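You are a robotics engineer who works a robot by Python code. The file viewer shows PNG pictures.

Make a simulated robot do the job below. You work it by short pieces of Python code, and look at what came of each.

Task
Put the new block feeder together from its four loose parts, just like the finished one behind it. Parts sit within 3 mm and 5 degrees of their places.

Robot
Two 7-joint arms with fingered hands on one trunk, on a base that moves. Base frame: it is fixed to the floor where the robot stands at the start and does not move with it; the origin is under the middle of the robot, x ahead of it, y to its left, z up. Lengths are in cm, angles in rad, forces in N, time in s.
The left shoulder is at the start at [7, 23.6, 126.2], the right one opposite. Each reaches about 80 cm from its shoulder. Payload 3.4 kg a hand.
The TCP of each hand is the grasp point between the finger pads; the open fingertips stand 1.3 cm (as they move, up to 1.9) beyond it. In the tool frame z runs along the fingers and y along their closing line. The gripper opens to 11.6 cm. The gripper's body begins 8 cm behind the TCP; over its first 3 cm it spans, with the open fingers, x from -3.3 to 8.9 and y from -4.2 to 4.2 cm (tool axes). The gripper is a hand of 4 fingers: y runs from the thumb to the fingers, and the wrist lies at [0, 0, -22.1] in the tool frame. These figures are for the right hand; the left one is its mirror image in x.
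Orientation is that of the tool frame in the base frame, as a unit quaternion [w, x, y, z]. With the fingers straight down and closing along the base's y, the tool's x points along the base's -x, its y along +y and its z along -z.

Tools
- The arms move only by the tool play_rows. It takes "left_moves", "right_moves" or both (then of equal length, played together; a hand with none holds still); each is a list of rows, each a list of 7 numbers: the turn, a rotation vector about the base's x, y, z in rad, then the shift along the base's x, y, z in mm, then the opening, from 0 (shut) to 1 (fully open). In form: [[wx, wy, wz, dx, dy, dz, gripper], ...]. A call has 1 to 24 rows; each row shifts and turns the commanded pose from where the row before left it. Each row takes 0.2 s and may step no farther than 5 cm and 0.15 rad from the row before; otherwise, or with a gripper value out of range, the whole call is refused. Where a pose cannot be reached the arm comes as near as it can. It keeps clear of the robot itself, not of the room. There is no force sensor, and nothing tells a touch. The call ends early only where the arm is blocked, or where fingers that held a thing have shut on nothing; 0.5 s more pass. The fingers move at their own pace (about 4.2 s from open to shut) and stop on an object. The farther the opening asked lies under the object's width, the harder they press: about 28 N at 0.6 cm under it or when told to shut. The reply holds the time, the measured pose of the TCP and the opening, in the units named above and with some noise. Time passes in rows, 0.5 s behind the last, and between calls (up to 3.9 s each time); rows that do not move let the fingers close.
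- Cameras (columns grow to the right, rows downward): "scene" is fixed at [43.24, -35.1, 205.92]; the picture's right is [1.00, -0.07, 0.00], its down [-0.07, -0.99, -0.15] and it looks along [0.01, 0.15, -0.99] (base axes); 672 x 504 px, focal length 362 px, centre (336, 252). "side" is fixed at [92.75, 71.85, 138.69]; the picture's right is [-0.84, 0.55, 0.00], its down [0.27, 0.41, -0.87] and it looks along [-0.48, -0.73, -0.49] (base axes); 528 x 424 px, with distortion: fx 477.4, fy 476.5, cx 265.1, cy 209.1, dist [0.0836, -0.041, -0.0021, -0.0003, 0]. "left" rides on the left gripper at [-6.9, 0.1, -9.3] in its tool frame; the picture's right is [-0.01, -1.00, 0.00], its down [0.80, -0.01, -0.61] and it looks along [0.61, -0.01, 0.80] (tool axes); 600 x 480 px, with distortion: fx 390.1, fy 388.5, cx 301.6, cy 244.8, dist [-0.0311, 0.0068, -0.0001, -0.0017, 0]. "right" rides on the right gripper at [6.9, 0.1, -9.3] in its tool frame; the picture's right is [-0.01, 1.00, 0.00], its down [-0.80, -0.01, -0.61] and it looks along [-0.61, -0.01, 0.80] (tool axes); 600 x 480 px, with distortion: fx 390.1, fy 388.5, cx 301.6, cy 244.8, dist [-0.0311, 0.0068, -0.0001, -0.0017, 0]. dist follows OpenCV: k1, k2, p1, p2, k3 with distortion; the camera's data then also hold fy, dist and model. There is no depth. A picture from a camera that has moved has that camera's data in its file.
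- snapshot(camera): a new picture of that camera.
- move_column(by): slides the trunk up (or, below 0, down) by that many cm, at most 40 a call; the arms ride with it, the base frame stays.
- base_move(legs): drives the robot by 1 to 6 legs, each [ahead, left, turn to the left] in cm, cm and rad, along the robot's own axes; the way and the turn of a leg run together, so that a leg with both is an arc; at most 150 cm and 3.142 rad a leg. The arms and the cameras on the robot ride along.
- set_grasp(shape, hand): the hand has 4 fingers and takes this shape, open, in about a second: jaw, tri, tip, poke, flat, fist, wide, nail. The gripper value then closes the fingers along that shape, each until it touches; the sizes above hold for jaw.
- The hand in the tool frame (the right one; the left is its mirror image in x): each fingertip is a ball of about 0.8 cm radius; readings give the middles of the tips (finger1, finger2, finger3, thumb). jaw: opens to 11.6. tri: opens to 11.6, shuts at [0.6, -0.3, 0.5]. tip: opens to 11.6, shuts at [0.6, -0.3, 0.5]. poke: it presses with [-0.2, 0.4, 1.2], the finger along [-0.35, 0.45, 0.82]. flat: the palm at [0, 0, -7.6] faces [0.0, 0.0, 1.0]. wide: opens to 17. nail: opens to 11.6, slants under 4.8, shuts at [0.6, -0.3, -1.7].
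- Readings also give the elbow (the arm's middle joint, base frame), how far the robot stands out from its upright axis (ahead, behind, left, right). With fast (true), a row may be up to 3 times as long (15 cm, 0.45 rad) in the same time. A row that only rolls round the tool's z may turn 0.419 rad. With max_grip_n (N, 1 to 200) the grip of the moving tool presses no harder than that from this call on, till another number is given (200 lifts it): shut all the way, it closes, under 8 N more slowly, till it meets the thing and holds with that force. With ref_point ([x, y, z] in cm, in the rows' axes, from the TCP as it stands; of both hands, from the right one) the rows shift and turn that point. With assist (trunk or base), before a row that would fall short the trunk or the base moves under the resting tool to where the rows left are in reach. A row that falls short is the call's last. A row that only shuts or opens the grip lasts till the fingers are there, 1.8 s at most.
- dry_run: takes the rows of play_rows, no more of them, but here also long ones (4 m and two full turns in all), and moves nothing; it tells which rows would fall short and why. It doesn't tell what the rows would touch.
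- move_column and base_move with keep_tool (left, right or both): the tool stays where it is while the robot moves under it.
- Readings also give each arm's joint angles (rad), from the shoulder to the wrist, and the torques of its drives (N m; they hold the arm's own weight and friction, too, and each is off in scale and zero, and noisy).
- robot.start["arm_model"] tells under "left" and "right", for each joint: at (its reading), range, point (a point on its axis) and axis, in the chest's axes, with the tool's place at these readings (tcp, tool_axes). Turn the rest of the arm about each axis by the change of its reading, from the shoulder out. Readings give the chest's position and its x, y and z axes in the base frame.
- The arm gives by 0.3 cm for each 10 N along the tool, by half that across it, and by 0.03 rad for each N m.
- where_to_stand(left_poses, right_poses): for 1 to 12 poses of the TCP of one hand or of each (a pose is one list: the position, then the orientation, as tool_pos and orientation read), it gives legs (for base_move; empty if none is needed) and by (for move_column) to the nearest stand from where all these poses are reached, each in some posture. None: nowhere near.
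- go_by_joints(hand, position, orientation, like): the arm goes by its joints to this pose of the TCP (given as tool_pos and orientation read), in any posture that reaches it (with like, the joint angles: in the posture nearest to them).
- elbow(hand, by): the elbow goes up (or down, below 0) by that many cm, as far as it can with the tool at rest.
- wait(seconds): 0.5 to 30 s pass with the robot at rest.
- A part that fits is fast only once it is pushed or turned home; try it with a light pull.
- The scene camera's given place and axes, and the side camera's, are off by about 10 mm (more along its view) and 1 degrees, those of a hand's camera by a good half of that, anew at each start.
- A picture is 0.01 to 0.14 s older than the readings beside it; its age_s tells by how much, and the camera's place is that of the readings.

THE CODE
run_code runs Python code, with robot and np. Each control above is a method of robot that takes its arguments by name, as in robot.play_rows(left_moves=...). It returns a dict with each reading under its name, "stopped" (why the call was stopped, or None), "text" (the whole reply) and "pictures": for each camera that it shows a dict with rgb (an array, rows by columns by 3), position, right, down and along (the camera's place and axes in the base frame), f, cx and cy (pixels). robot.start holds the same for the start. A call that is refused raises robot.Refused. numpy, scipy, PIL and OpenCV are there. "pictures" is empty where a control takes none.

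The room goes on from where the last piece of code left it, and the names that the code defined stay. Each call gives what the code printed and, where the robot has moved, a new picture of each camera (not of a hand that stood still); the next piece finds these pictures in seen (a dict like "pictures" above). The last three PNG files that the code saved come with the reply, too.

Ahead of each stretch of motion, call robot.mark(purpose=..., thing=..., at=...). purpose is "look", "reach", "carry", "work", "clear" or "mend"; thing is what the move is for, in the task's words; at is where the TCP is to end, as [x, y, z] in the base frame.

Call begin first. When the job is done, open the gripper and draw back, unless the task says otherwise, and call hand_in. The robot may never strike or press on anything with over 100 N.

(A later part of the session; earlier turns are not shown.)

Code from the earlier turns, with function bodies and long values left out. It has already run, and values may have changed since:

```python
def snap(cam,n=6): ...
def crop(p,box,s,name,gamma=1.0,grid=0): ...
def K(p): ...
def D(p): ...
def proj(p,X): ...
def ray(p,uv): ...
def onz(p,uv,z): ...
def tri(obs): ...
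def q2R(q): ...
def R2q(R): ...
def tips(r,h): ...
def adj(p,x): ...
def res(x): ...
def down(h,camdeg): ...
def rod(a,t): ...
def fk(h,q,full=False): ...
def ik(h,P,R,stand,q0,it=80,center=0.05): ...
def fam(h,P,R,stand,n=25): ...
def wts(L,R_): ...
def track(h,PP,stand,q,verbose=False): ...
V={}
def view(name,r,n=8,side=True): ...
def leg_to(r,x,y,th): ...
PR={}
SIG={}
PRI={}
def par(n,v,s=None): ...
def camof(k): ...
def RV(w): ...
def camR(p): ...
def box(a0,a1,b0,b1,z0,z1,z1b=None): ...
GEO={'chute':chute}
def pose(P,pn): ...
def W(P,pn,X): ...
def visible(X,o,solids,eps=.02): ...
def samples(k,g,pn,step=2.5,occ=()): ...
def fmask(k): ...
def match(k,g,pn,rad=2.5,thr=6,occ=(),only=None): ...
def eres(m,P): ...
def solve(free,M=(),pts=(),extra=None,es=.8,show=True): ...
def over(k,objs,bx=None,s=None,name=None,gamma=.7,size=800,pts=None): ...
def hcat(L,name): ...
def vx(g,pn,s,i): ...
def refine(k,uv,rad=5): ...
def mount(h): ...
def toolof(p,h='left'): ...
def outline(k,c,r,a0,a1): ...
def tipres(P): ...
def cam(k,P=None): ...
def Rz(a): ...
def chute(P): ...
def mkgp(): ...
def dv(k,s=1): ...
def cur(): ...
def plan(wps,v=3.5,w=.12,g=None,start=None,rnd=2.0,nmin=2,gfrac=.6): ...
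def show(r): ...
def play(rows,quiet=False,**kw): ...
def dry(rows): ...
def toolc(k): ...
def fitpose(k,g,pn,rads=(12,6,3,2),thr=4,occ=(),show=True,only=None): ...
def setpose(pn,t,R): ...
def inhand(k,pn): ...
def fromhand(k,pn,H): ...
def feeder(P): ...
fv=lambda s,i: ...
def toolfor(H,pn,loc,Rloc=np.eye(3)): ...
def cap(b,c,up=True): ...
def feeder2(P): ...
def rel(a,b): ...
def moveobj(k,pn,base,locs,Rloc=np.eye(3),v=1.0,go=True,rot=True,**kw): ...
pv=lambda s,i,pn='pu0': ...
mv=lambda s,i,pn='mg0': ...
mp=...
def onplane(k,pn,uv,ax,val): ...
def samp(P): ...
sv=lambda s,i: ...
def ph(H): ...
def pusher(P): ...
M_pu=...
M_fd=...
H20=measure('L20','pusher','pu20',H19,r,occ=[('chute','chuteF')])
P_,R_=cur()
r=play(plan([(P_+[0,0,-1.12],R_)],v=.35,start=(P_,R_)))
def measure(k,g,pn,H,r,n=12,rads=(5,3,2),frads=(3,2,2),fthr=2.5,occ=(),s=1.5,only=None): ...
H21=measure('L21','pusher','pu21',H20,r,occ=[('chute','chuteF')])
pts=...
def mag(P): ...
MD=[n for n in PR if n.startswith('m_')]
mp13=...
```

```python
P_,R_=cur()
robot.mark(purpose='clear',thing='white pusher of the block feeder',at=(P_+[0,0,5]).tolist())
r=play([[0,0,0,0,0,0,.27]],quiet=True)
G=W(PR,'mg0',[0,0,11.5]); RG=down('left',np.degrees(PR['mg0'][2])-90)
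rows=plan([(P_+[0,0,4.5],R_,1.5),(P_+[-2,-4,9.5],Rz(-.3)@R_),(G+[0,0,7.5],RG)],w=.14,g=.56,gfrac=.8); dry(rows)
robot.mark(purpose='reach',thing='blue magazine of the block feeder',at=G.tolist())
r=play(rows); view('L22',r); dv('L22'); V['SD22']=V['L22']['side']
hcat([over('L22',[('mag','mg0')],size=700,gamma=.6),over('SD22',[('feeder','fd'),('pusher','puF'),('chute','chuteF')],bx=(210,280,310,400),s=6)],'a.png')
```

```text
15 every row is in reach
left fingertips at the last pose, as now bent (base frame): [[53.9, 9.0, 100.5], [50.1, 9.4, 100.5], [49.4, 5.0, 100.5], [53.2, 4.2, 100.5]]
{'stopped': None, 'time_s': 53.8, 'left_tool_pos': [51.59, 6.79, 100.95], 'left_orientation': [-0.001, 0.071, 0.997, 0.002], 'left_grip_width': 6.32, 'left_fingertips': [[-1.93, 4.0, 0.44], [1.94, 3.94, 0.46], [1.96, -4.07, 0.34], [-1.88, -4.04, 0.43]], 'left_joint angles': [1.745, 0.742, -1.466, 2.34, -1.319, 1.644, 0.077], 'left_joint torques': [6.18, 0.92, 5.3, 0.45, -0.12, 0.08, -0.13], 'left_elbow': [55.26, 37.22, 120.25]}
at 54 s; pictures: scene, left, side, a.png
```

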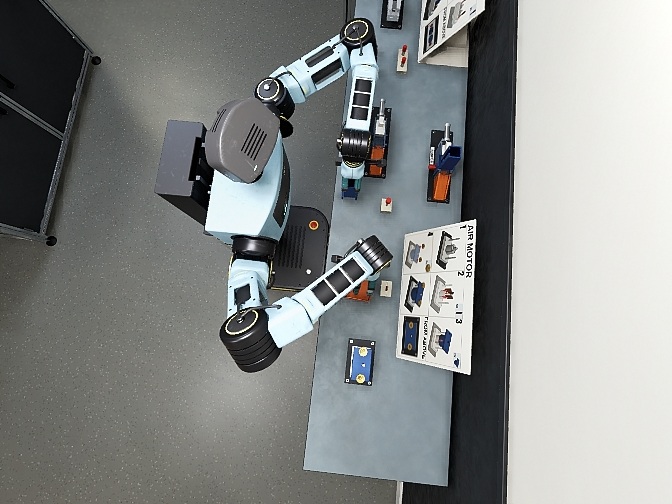

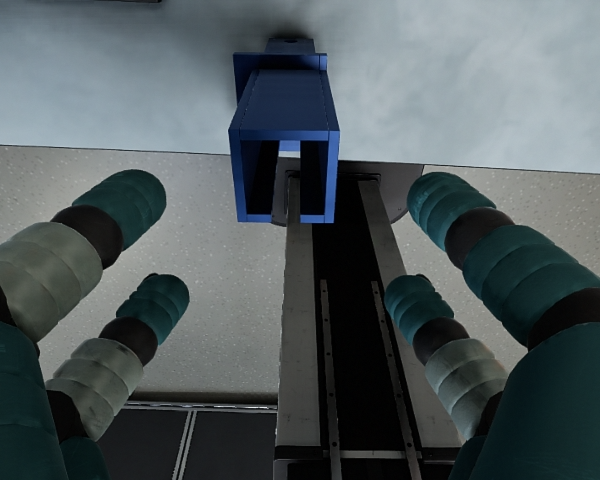

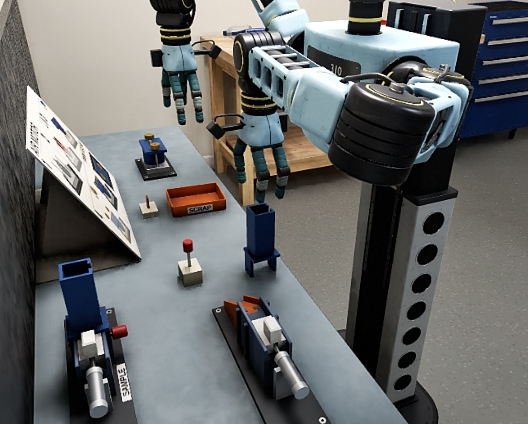

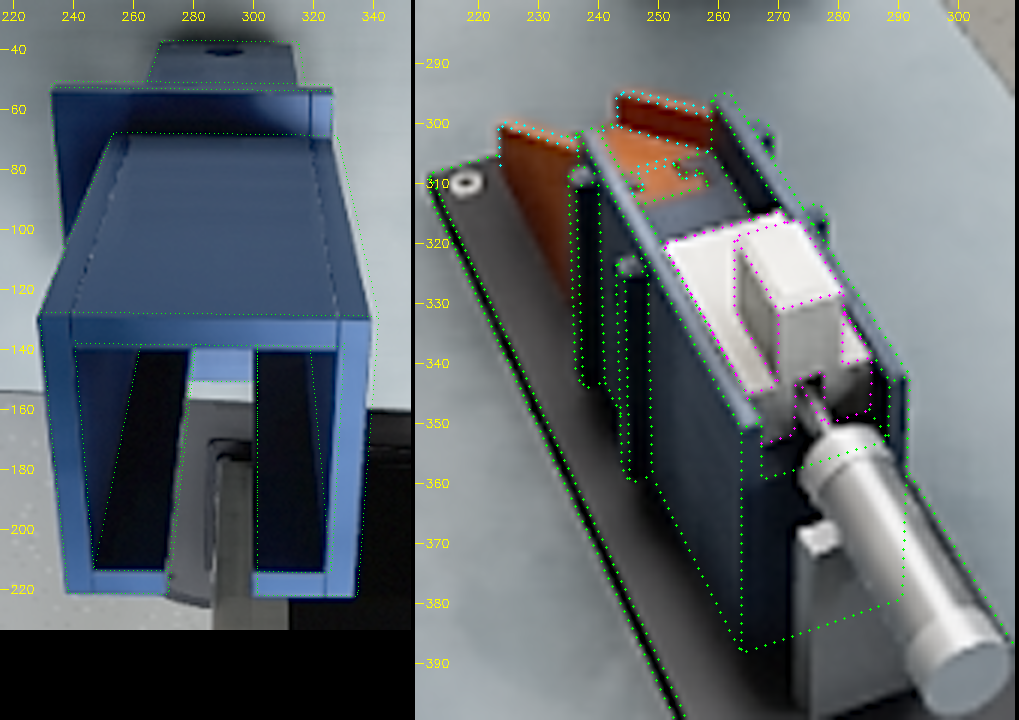

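```python
for it in range(3):
    M_mg=[match(k,'mag','mg0',rad=3 if it==0 else 2,thr=3) for k in['SD0','L1','L12','L13','L14','L17','L22']]
    solve(MD+['mg0']+['d_'+k for k in['L1','L17','L22','L14']],M_mg+M_pu[1:2],show=it==2)
print(inhand('L22','mg0'))
G=W(PR,'mg0',[0,0,11.5]); RG=down('left',np.degrees(PR['mg0'][2])-90)
r=play(plan([(G+[0,0,4],RG),(G,RG)],v=1.8,start=toolc('L22'))); view('L23',r); dv('L23')
for it in range(3):
    m=match('L23','mag','mg0',rad=[6,3,2][it],thr=3); solve(['d_L23'],[m],show=it==2)
Pt,Rt=toolc('L23'); print((W(PR,'mg0',[0,0,11])-Pt)@Rt,inhand('L23','mg0'))
hcat([over('L22',[('mag','mg0')],size=700,gamma=.6),over('L23',[('mag','mg0')],size=900,gamma=.6)],'a.png')
```

```text
m_T=1.995±0.002; m_t=0.388±0.003; m_H=14.030±0.007; m_fa=1.979±0.012; m_fb=2.733±0.006; m_f0=4.561±0.017; m_f1=5.156±0.014; m_la=1.427±0.010; m_li=2.138±0.012; m_lo=2.707±0.007; m_sl=0.599±0.006; m_fa2=3.014±0.008; m_c=0.156±0.024
mg0 [51.663  6.971  1.424] ± [0.009 0.013 0.001]
d_L1 [ 0.044 -0.026  0.026 -0.     0.001  0.001] ± [0.039 0.034 0.043 0.001 0.001 0.001]
d_L17 [ 0.012 -0.082 -0.011  0.001 -0.    -0.   ] ± [0.028 0.031 0.043 0.001 0.001 0.001]
d_L22 [ 0.01  -0.02  -0.1    0.     0.001  0.001] ± [0.018 0.011 0.021 0.001 0.001 0.001]
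d_L14 [ 0.018  0.014  0.058  0.001 -0.001  0.003] ± [0.019 0.021 0.021 0.001 0.001 0.001]
[('SD0', 'mag', 128, 0.27), ('L1', 'mag', 191, 0.16), ('L12', 'mag', 435, 0.32), ('L13', 'mag', 465, 0.27), ('L14', 'mag', 175, 0.17), ('L17', 'mag', 198, 0.14), ('L22', 'mag', 565, 0.16), ('L14', 'pusher', 308, 0.15)]
(array([-0.183,  0.12 , 18.985]), array([[-0.002,  1.   ,  0.005],
       [ 1.   ,  0.002,  0.002],
       [ 0.002,  0.005, -1.   ]]))
{'stopped': None, 'time_s': 55.5, 'left_tool_pos': [51.65, 7.0, 93.35], 'left_orientation': [0.001, 0.076, 0.997, -0.001], 'left_grip_width': 6.32, 'left_fingertips': [[-1.93, 4.0, 0.44], [1.94, 3.94, 0.46], [1.96, -4.07, 0.34], [-1.88, -4.04, 0.43]], 'left_joint angles': [1.625, 0.757, -1.641, 2.379, -1.573, 1.517, 0.075], 'left_joint torques': [6.6, 1.24, 5.02, 1.63, -0.15, -0.07, -0.06], 'left_elbow': [55.22, 37.34, 116.91]}

d_L23 [-0.053 -0.065  0.001 -0.002 -0.     0.002] ± [0.007 0.004 0.005 0.    0.001 0.001]
[('L23', 'mag', 710, 0.25)]
[0.067 0.044 0.415] (array([ 0.066,  0.092, 11.415]), array([[ 0.007,  1.   ,  0.   ],
       [ 1.   , -0.007, -0.004],
       [-0.004,  0.   , -1.   ]]))
at 56 s; pictures: scene, left, side, a.png
```

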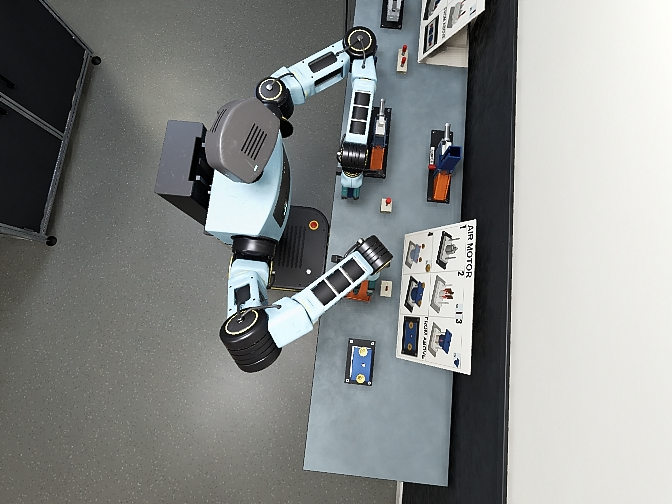

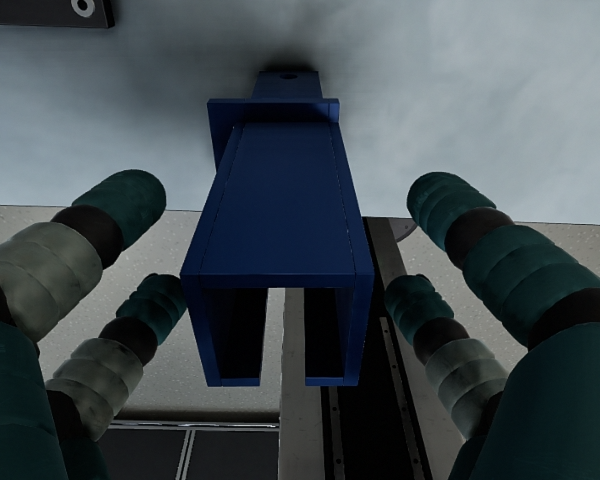

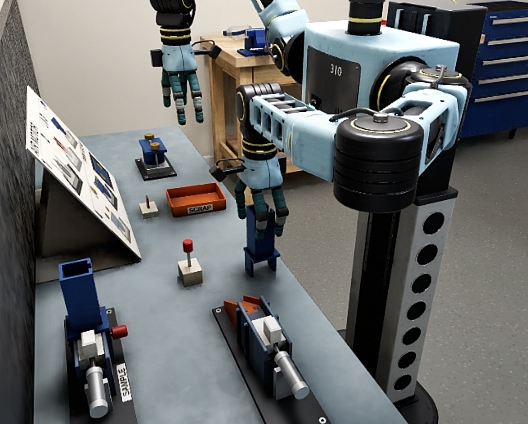

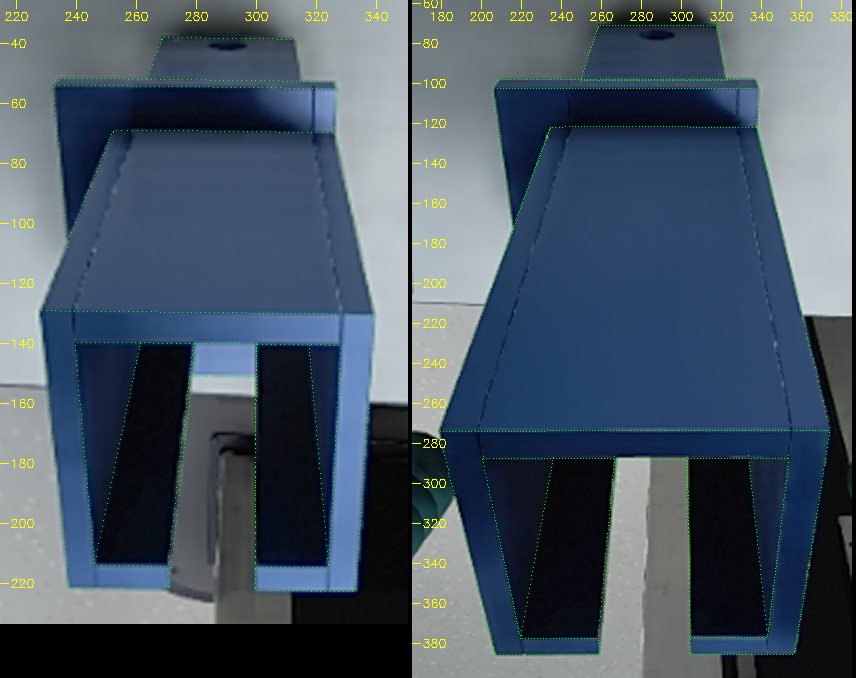

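```python
M_mg=[match(k,'mag','mg0',rad=2,thr=3) for k in['SD0','L1','L12','L13','L14','L17','L22','L23']]
solve(MD+['mg0']+['d_'+k for k in['L1','L17','L22','L14','L23','L12','L13']],M_mg+M_pu[1:2]+M_fd[5:7])
H23=inhand('L23','mg0')
r=play([[0,0,0,0,0,0,0.0]],max_grip_n=14); view('L24',r); dv('L24')
fromhand('L24','mg24',H23); fitpose('L24','mag','mg24',rads=(8,5,3,2),thr=3); H24=inhand('L24','mg24'); print(H23,H24)
over('L24',[('mag','mg24')],size=700,name='a.png');
```

```text
m_T=1.996±0.002; m_t=0.387±0.002; m_H=14.026±0.010; m_fa=1.994±0.009; m_fb=2.741±0.005; m_f0=4.543±0.016; m_f1=5.133±0.015; m_la=1.412±0.006; m_li=2.136±0.010; m_lo=2.715±0.007; m_sl=0.603±0.005; m_fa2=3.002±0.006; m_c=0.152±0.024
mg0 [51.639  6.979  1.425] ± [0.011 0.013 0.001]
d_L1 [ 0.053 -0.018  0.024 -0.     0.001  0.   ] ± [0.039 0.034 0.043 0.001 0.001 0.001]
d_L17 [ 0.011 -0.084 -0.002  0.001  0.    -0.   ] ± [0.028 0.031 0.043 0.001 0.001 0.001]
d_L22 [-0.002  0.003 -0.096  0.001  0.002  0.001] ± [0.017 0.013 0.021 0.001 0.001 0.001]
d_L14 [ 0.015  0.015  0.067  0.001 -0.001  0.002] ± [0.019 0.021 0.021 0.001 0.001 0.001]
d_L23 [-0.062 -0.046  0.01  -0.002  0.001  0.002] ± [0.015 0.01  0.013 0.    0.001 0.001]
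d_L12 [-0.048 -0.051  0.02  -0.001 -0.003  0.001] ± [0.009 0.013 0.01  0.001 0.    0.   ]
d_L13 [-0.037 -0.048  0.032 -0.001 -0.003  0.001] ± [0.009 0.013 0.01  0.001 0.    0.   ]
[('SD0', 'mag', 128, 0.19), ('L1', 'mag', 191, 0.15), ('L12', 'mag', 435, 0.23), ('L13', 'mag', 464, 0.2), ('L14', 'mag', 175, 0.13), ('L17', 'mag', 197, 0.1), ('L22', 'mag', 566, 0.16), ('L23', 'mag', 710, 0.21), ('L14', 'pusher', 308, 0.16), ('L12', 'feeder', 469, 0.32), ('L13', 'feeder', 477, 0.33)]
{'stopped': None, 'time_s': 57.4, 'left_tool_pos': [51.65, 7.03, 93.33], 'left_orientation': [0.001, 0.076, 0.997, -0.001], 'left_grip_width': 3.65, 'left_fingertips': [[-1.9, 2.59, 0.36], [1.91, 2.56, 0.4], [1.94, -2.47, 0.37], [-1.78, -2.5, 0.41]], 'left_joint angles': [1.625, 0.759, -1.642, 2.381, -1.573, 1.517, 0.075], 'left_joint torques': [6.48, 0.27, 5.46, 1.01, -0.08, 0.0, -0.08], 'left_elbow': [55.22, 37.34, 116.91]}

mg24 [51.64   6.921 81.974 -0.001 -0.002  1.426] ± [0.004 0.006 0.004 0.001 0.    0.001]
[('L24', 'mag', 635, 0.16)]
(array([ 0.08 ,  0.099, 11.416]), array([[ 0.007,  1.   , -0.   ],
       [ 1.   , -0.007, -0.005],
       [-0.005, -0.   , -1.   ]])) (array([ 0.072,  0.05 , 11.391]), array([[ 0.008,  1.   ,  0.   ],
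       [ 1.   , -0.008, -0.003],
       [-0.003,  0.   , -1.   ]]))
at 57 s; pictures: scene, left, side, a.png
```

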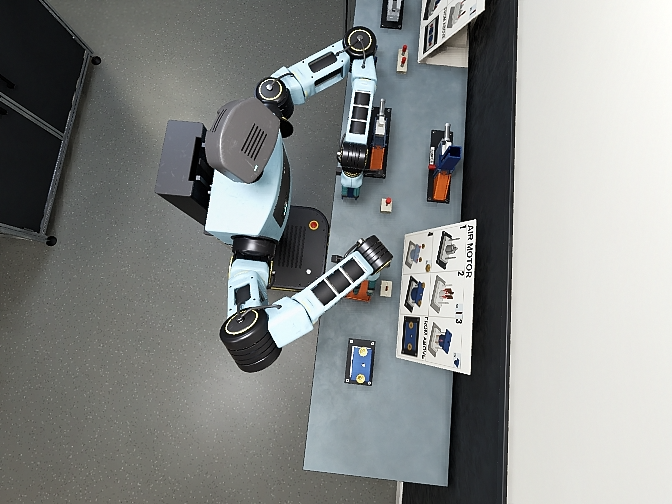

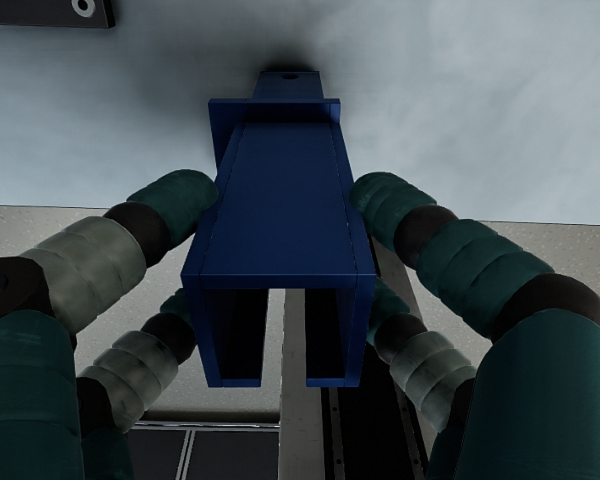

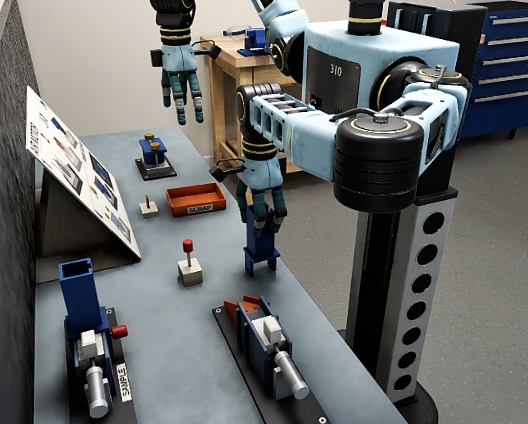

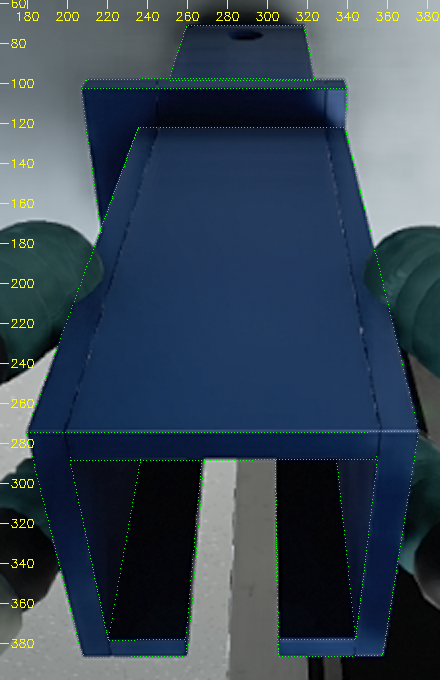

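```python
P_,R_=toolc('L24')
robot.mark(purpose='carry',thing='blue magazine of the block feeder',at=toolfor(H24,'fd',[3,0,3.6])[0].tolist())
rows=plan([(P_+[0,0,1.5],R_,2),(P_+[1.5,2.5,8.5],R_),toolfor(H24,'fd',[0.5,1,11]),toolfor(H24,'fd',[3.0,0,9.0])+(2,)],v=3,start=(P_,R_),rnd=2.5); dry(rows)
r=play(rows)
def ph(H): print('in hand',H[0],H[1].round(3).tolist())
OC=[('chute','chuteF'),('pusher','puF')]
H25=measure('L25','mag','mg25',H24,r,occ=OC); V['SD25']=V['L25']['side']
hcat([over('L25',[('feeder','fd'),('mag','mg25')]+OC,bx=(110,10,420,170),s=4,gamma=.55),over('SD25',[('feeder','fd'),('mag','mg25')]+OC,bx=(225,250,295,350),s=7)],'a.png')
```

```text
14 every row is in reach
left fingertips at the last pose, as now bent (base frame): [[65.8, 26.7, 102.0], [62.1, 27.3, 102.0], [61.1, 22.4, 102.0], [64.9, 21.7, 102.0]]
{'stopped': None, 'time_s': 61.2, 'left_tool_pos': [63.45, 24.55, 102.4], 'left_orientation': [0.001, 0.095, 0.996, 0.0], 'left_grip_width': 3.64, 'left_fingertips': [[-1.9, 2.59, 0.36], [1.91, 2.56, 0.4], [1.94, -2.47, 0.37], [-1.78, -2.5, 0.41]], 'left_joint angles': [1.724, 1.309, -1.456, 2.122, -1.398, 1.77, -0.749], 'left_joint torques': [6.56, -0.38, 6.56, 0.13, 0.05, 0.19, -0.02], 'left_elbow': [45.02, 48.22, 118.05]}

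d_L25 [-0.028 -0.124 -0.053  0.001 -0.001 -0.001] ± [0.02  0.013 0.015 0.001 0.001 0.   ]
[('L25', 'feeder', 844, 0.24)]
in hand [ 0.072  0.003 11.388] [[0.008, 1.0, -0.001], [1.0, -0.008, 0.002], [0.002, -0.001, -1.0]]
rel [3.218 0.034 8.979] [-0.001  0.004  0.003]
at 61 s; pictures: scene, left, side, a.png
```

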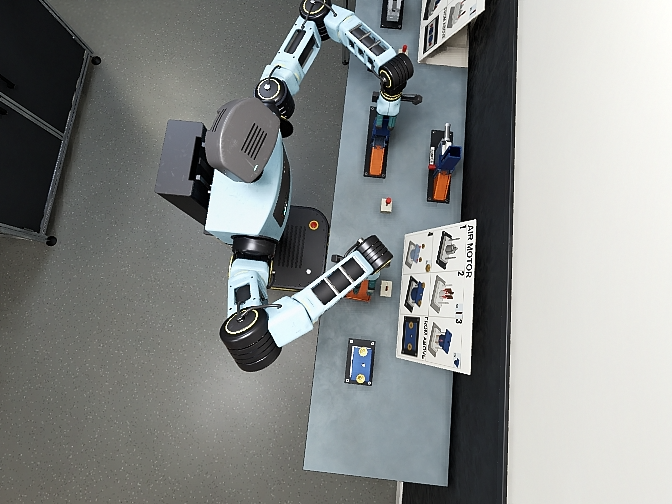

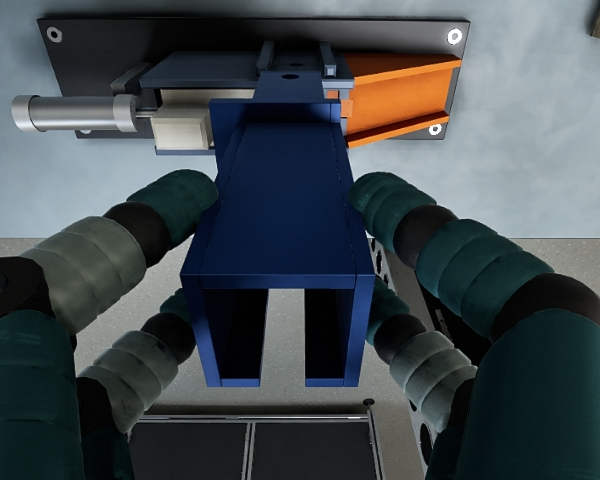

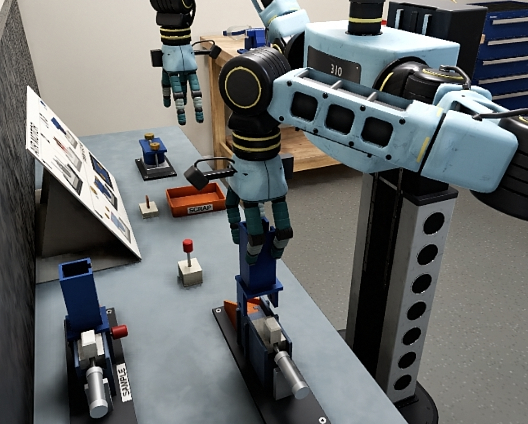

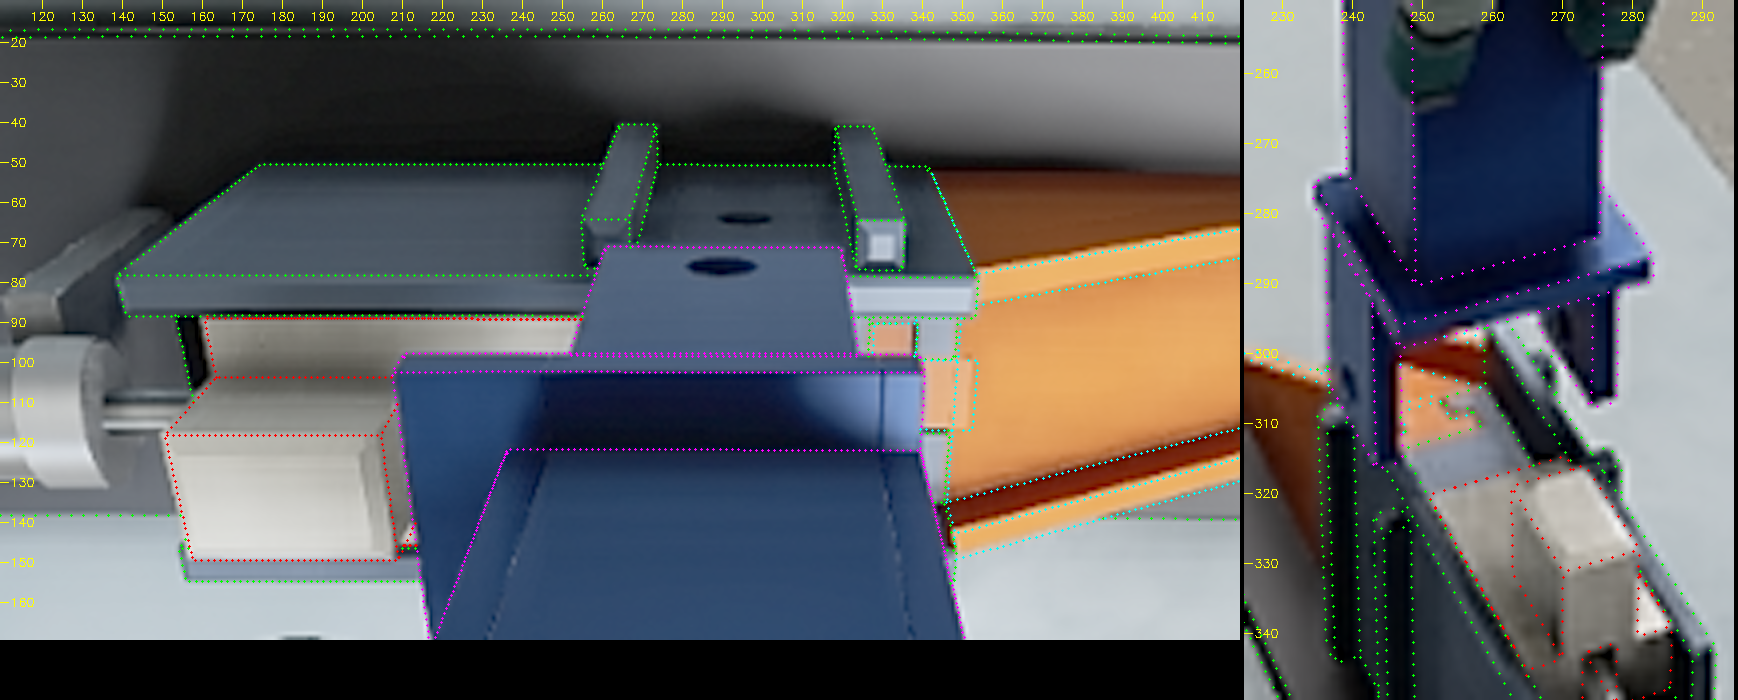

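```python
print('hole',onplane('L25','fd',(295.7,64),1,-2.1),onplane('L25','fd',(288.7,64),1,-2.1),onplane('L25','fd',(302.7,64),1,-2.1),onplane('L25','mg25',(289.8,76),1,-2.715),onplane('L25','mg25',(281,76),1,-2.715))
r=moveobj('L25','mg25','fd',[[3.0,0,8.35]],v=.5)
H26=measure('L26','mag','mg26',H25,r,occ=OC); V['SD26']=V['L26']['side']
def sidecheck(k,g,pn,occ):
    PR['tmp']=PR[pn].copy(); SIG['tmp']=np.array([.1,.1,.1,.002,.002,.002]); PRI['tmp']=PR[pn].copy()
    fitpose(k,g,'tmp',rads=(1.5,1.5),thr=5,occ=occ); print('side says',rel('fd','tmp'))
sidecheck('SD26','mag','mg26',OC+[('feeder','fd')])
hcat([over('L26',[('feeder','fd'),('mag','mg26')]+OC,bx=(230,30,370,130),s=7,gamma=.55),over('SD26',[('feeder','fd'),('mag','mg26')]+OC,bx=(225,260,295,330),s=10)],'a.png')
```

```text
hole [ 2.998 -2.1    4.811] [ 3.402 -2.1    4.822] [ 2.594 -2.1    4.8  ] [ 0.007 -2.715  1.053] [ 0.412 -2.715  1.057]
{'stopped': None, 'time_s': 62.4, 'left_tool_pos': [63.54, 24.26, 101.83], 'left_orientation': [0.001, 0.095, 0.995, 0.004], 'left_grip_width': 3.64, 'left_fingertips': [[-1.9, 2.59, 0.36], [1.91, 2.56, 0.4], [1.94, -2.47, 0.37], [-1.78, -2.5, 0.41]], 'left_joint angles': [1.714, 1.297, -1.463, 2.129, -1.412, 1.763, -0.733], 'left_joint torques': [5.88, -0.6, 6.34, 0.22, -0.12, 0.05, -0.02], 'left_elbow': [45.14, 48.16, 118.15]}

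d_L26 [-0.171  0.032  0.081  0.003  0.    -0.001] ± [0.02  0.012 0.014 0.001 0.001 0.   ]
[('L26', 'feeder', 856, 0.31)]
in hand [ 0.072  0.001 11.389] [[0.008, 1.0, -0.001], [1.0, -0.008, 0.002], [0.002, -0.001, -1.0]]
rel [2.933 0.022 8.458] [-0.    -0.005  0.003]

tmp [63.314 24.229 90.402  0.005 -0.001  1.389] ± [0.042 0.065 0.062 0.002 0.002 0.002]
[('SD26', 'mag', 122, 0.17)]
side says (array([2.909, 0.013, 8.457]), array([-0.   , -0.005,  0.003]))
at 62 s; pictures: scene, left, side, a.png
```

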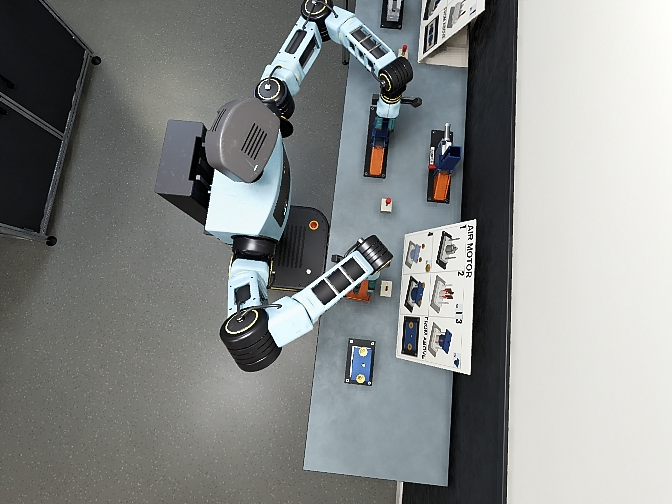

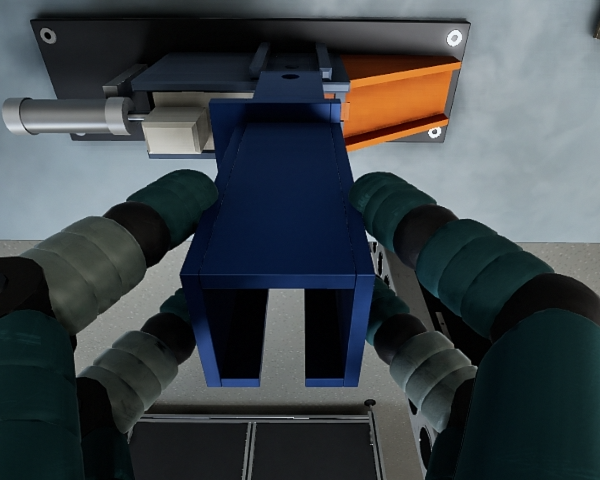

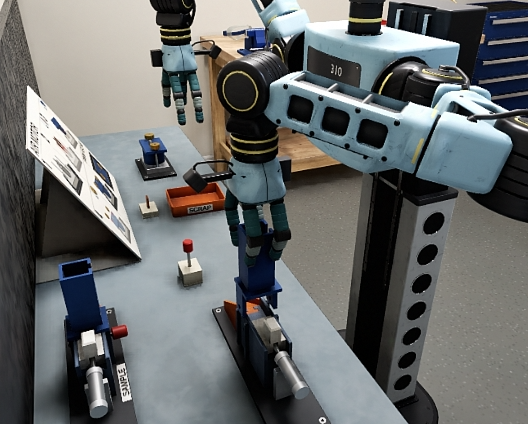

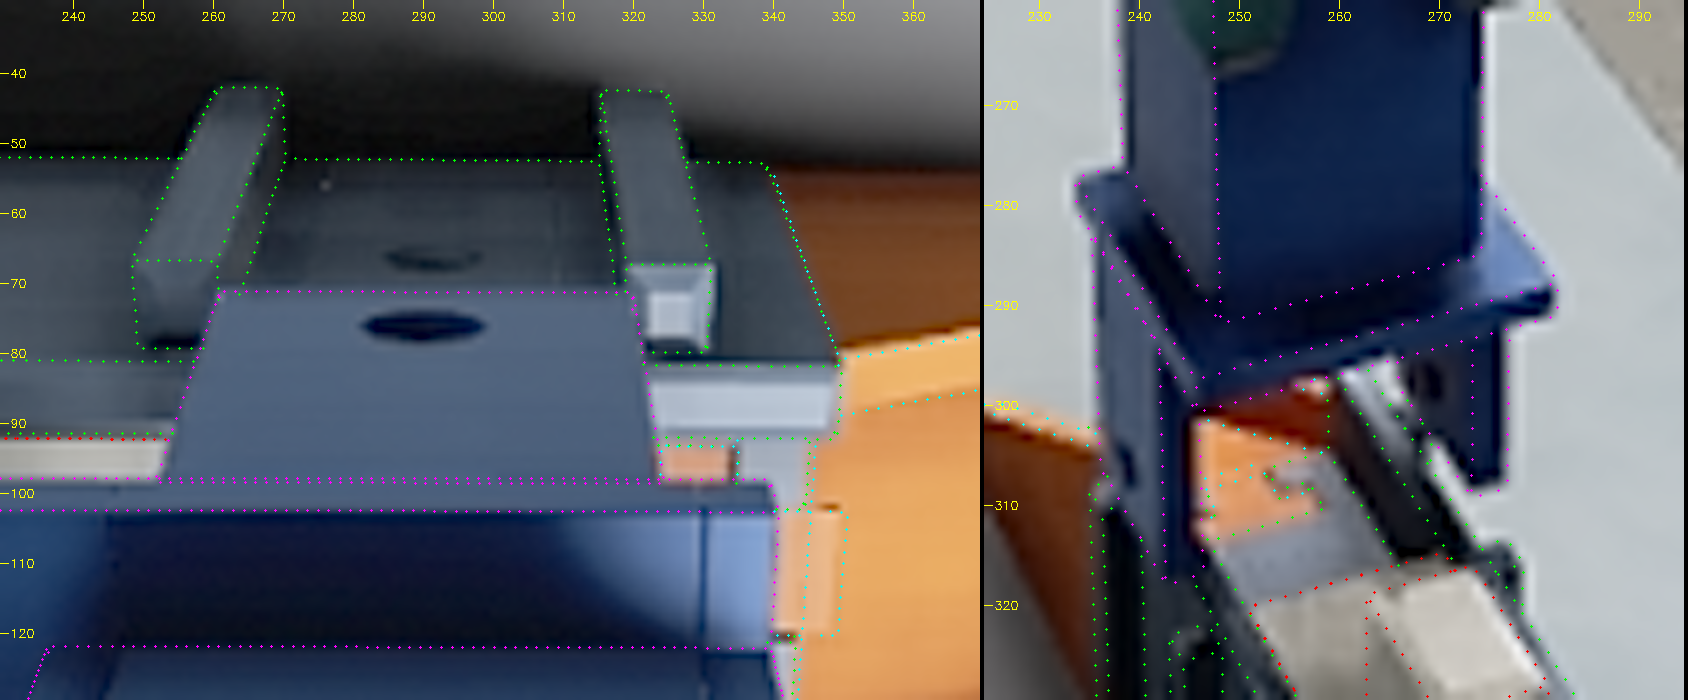

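```python
r=moveobj('L26','mg26','fd',[[2.99,0,8.2],[2.99,0,7.0]],v=.4,rot=False)
H27=measure('L27','mag','mg27',H26,r,occ=OC); V['SD27']=V['L27']['side']
hcat([over('L27',[('feeder','fd'),('mag','mg27')]+OC,bx=(230,30,370,130),s=5,gamma=.55),over('SD27',[('feeder','fd'),('mag','mg27')]+OC,bx=(225,265,295,335),s=7)],'a.png')
```

```text
{'stopped': None, 'time_s': 64.2, 'left_tool_pos': [63.52, 24.14, 100.37], 'left_orientation': [0.001, 0.095, 0.995, 0.004], 'left_grip_width': 3.64, 'left_fingertips': [[-1.9, 2.59, 0.36], [1.91, 2.56, 0.4], [1.94, -2.47, 0.37], [-1.78, -2.5, 0.41]], 'left_joint angles': [1.684, 1.304, -1.477, 2.142, -1.442, 1.728, -0.737], 'left_joint torques': [5.73, 0.5, 6.16, 0.31, -0.14, -0.02, -0.12], 'left_elbow': [45.22, 48.38, 117.37]}

d_L27 [-0.045  0.021 -0.02   0.002  0.    -0.002] ± [0.018 0.013 0.014 0.001 0.001 0.   ]
[('L27', 'feeder', 732, 0.36)]
in hand [ 0.1    0.031 11.389] [[0.005, 1.0, -0.004], [1.0, -0.005, -0.002], [-0.002, -0.004, -1.0]]
rel [ 2.953 -0.005  7.018] [ 0.003 -0.009  0.   ]
at 64 s; pictures: scene, left, side, a.png
```

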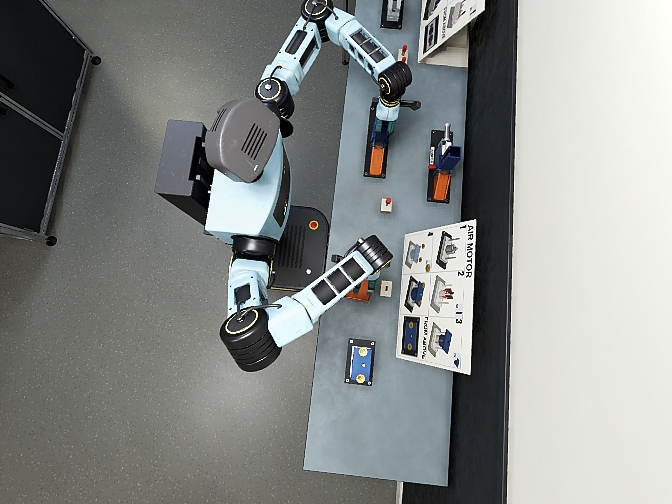

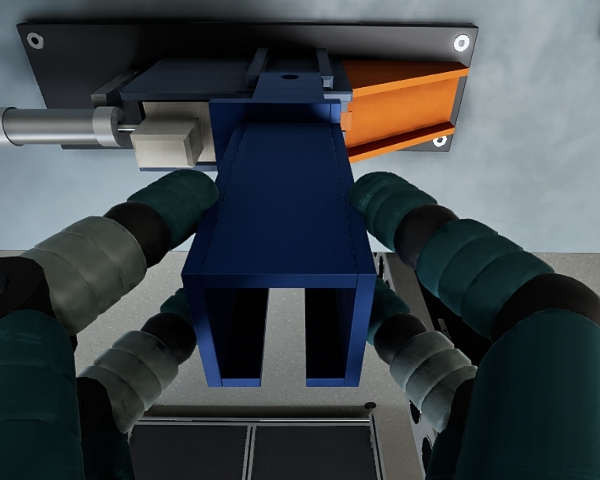

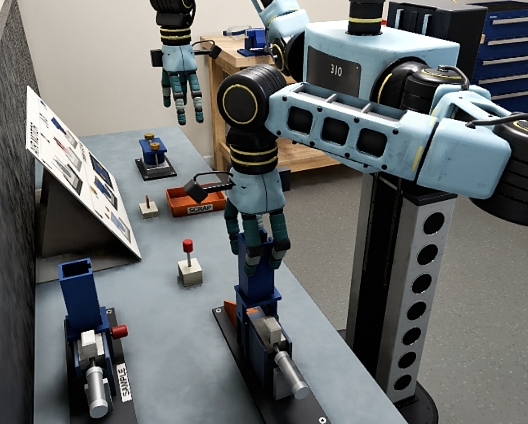

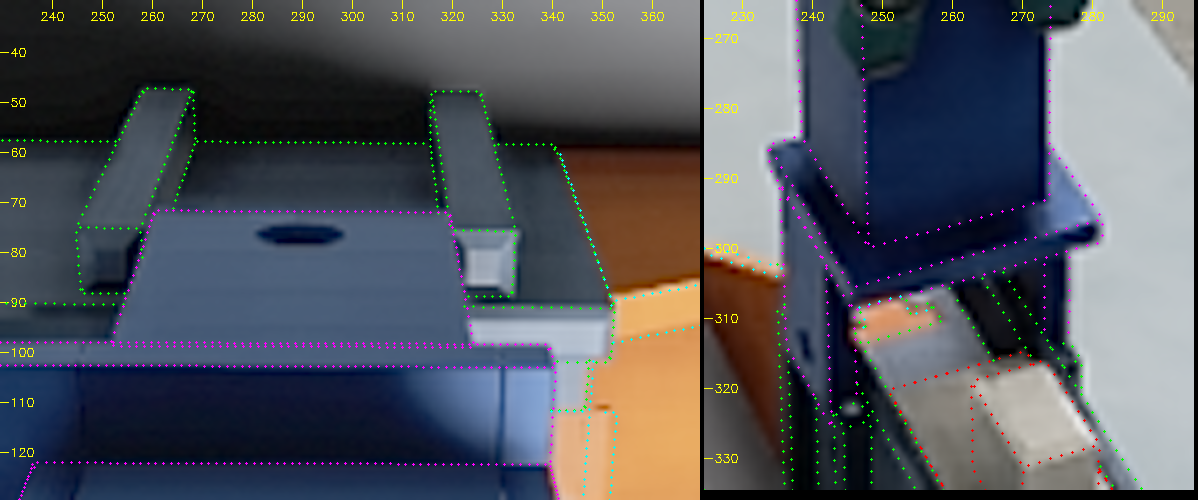

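```python
st_=toolc('L27'); w1=toolfor(H26,'fd',[3.0,0,6.0]); w2=toolfor(H26,'fd',[3.0,0,3.45]); print(w2[0]-st_[0])
r=play(plan([w1,w2],v=.55,start=st_))
H28=measure('L28','mag','mg28',H27,r,occ=OC); V['SD28']=V['L28']['side']
hcat([over('L28',[('feeder','fd'),('mag','mg28')]+OC,bx=(190,30,370,130),s=5,gamma=.55),over('SD28',[('feeder','fd'),('mag','mg28')]+OC,bx=(225,280,295,360),s=7)],'a.png')
```

```text
[-0.002  0.137 -3.568]
{'stopped': None, 'time_s': 66.4, 'left_tool_pos': [63.36, 24.27, 97.02], 'left_orientation': [0.0, 0.097, 0.995, 0.0], 'left_grip_width': 3.67, 'left_fingertips': [[-1.9, 2.59, 0.36], [1.91, 2.56, 0.4], [1.94, -2.47, 0.37], [-1.78, -2.5, 0.41]], 'left_joint angles': [1.611, 1.326, -1.513, 2.159, -1.51, 1.644, -0.754], 'left_joint torques': [4.57, 0.76, 5.09, 1.76, 0.35, 0.02, -0.02], 'left_elbow': [44.81, 48.55, 116.62]}

d_L28 [ 0.013 -0.073 -0.038 -0.     0.002 -0.001] ± [0.014 0.009 0.01  0.001 0.001 0.   ]
[('L28', 'feeder', 777, 0.26)]
in hand [ 0.046  0.05  11.371] [[0.006, 1.0, 0.001], [1.0, -0.006, -0.004], [-0.004, 0.001, -1.0]]
rel [3.024 0.004 3.595] [-0.001 -0.001 -0.003]
at 66 s; pictures: scene, left, side, a.png
```

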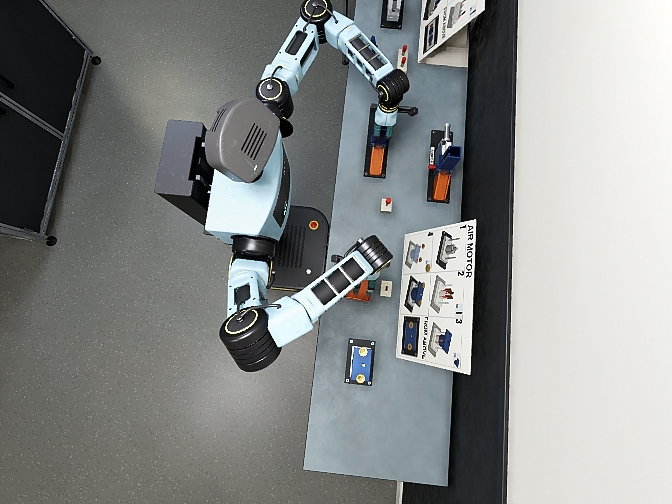

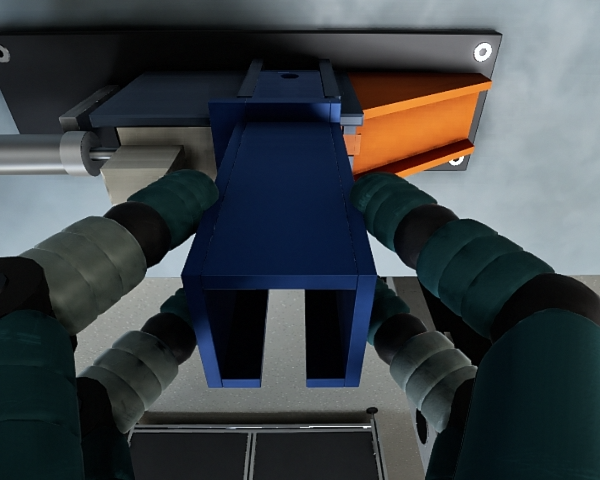

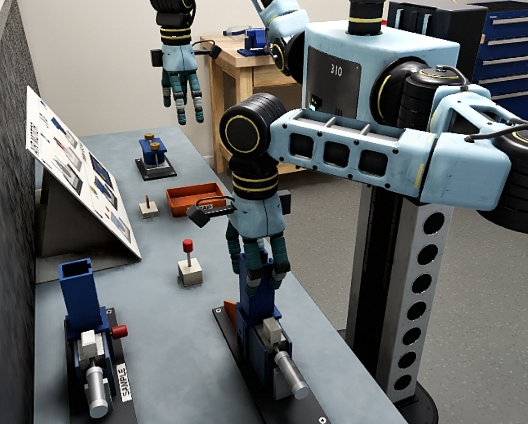

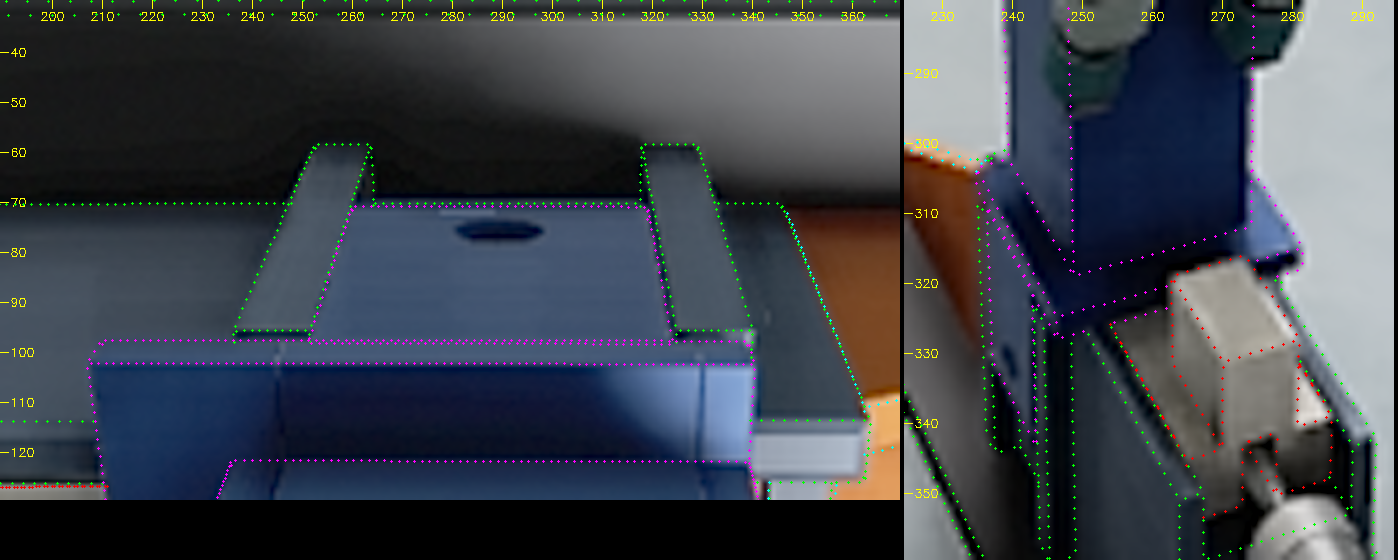

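```python
PR['mgF']=PR['mg28'].copy()
hcat([crop(V['L13'],(330,300,400,410),7,None,.7,10),crop(V['L14'],(275,260,345,370),7,None,.7,10),crop(V['L8'],(345,380,415,480),7,None,.7,10)],'a.png')
hcat([crop(V['L18'],(560,235,600,315),9,None,.6,10),crop(V['L19'],(560,275,600,355),9,None,.6,10),crop(V['SD0'],(100,315,135,350),16,None,.7,5),crop(V['SD0'],(175,235,205,275),16,None,.7,5)],'b.png')
```

```text
at 66 s; pictures: a.png, b.png
```

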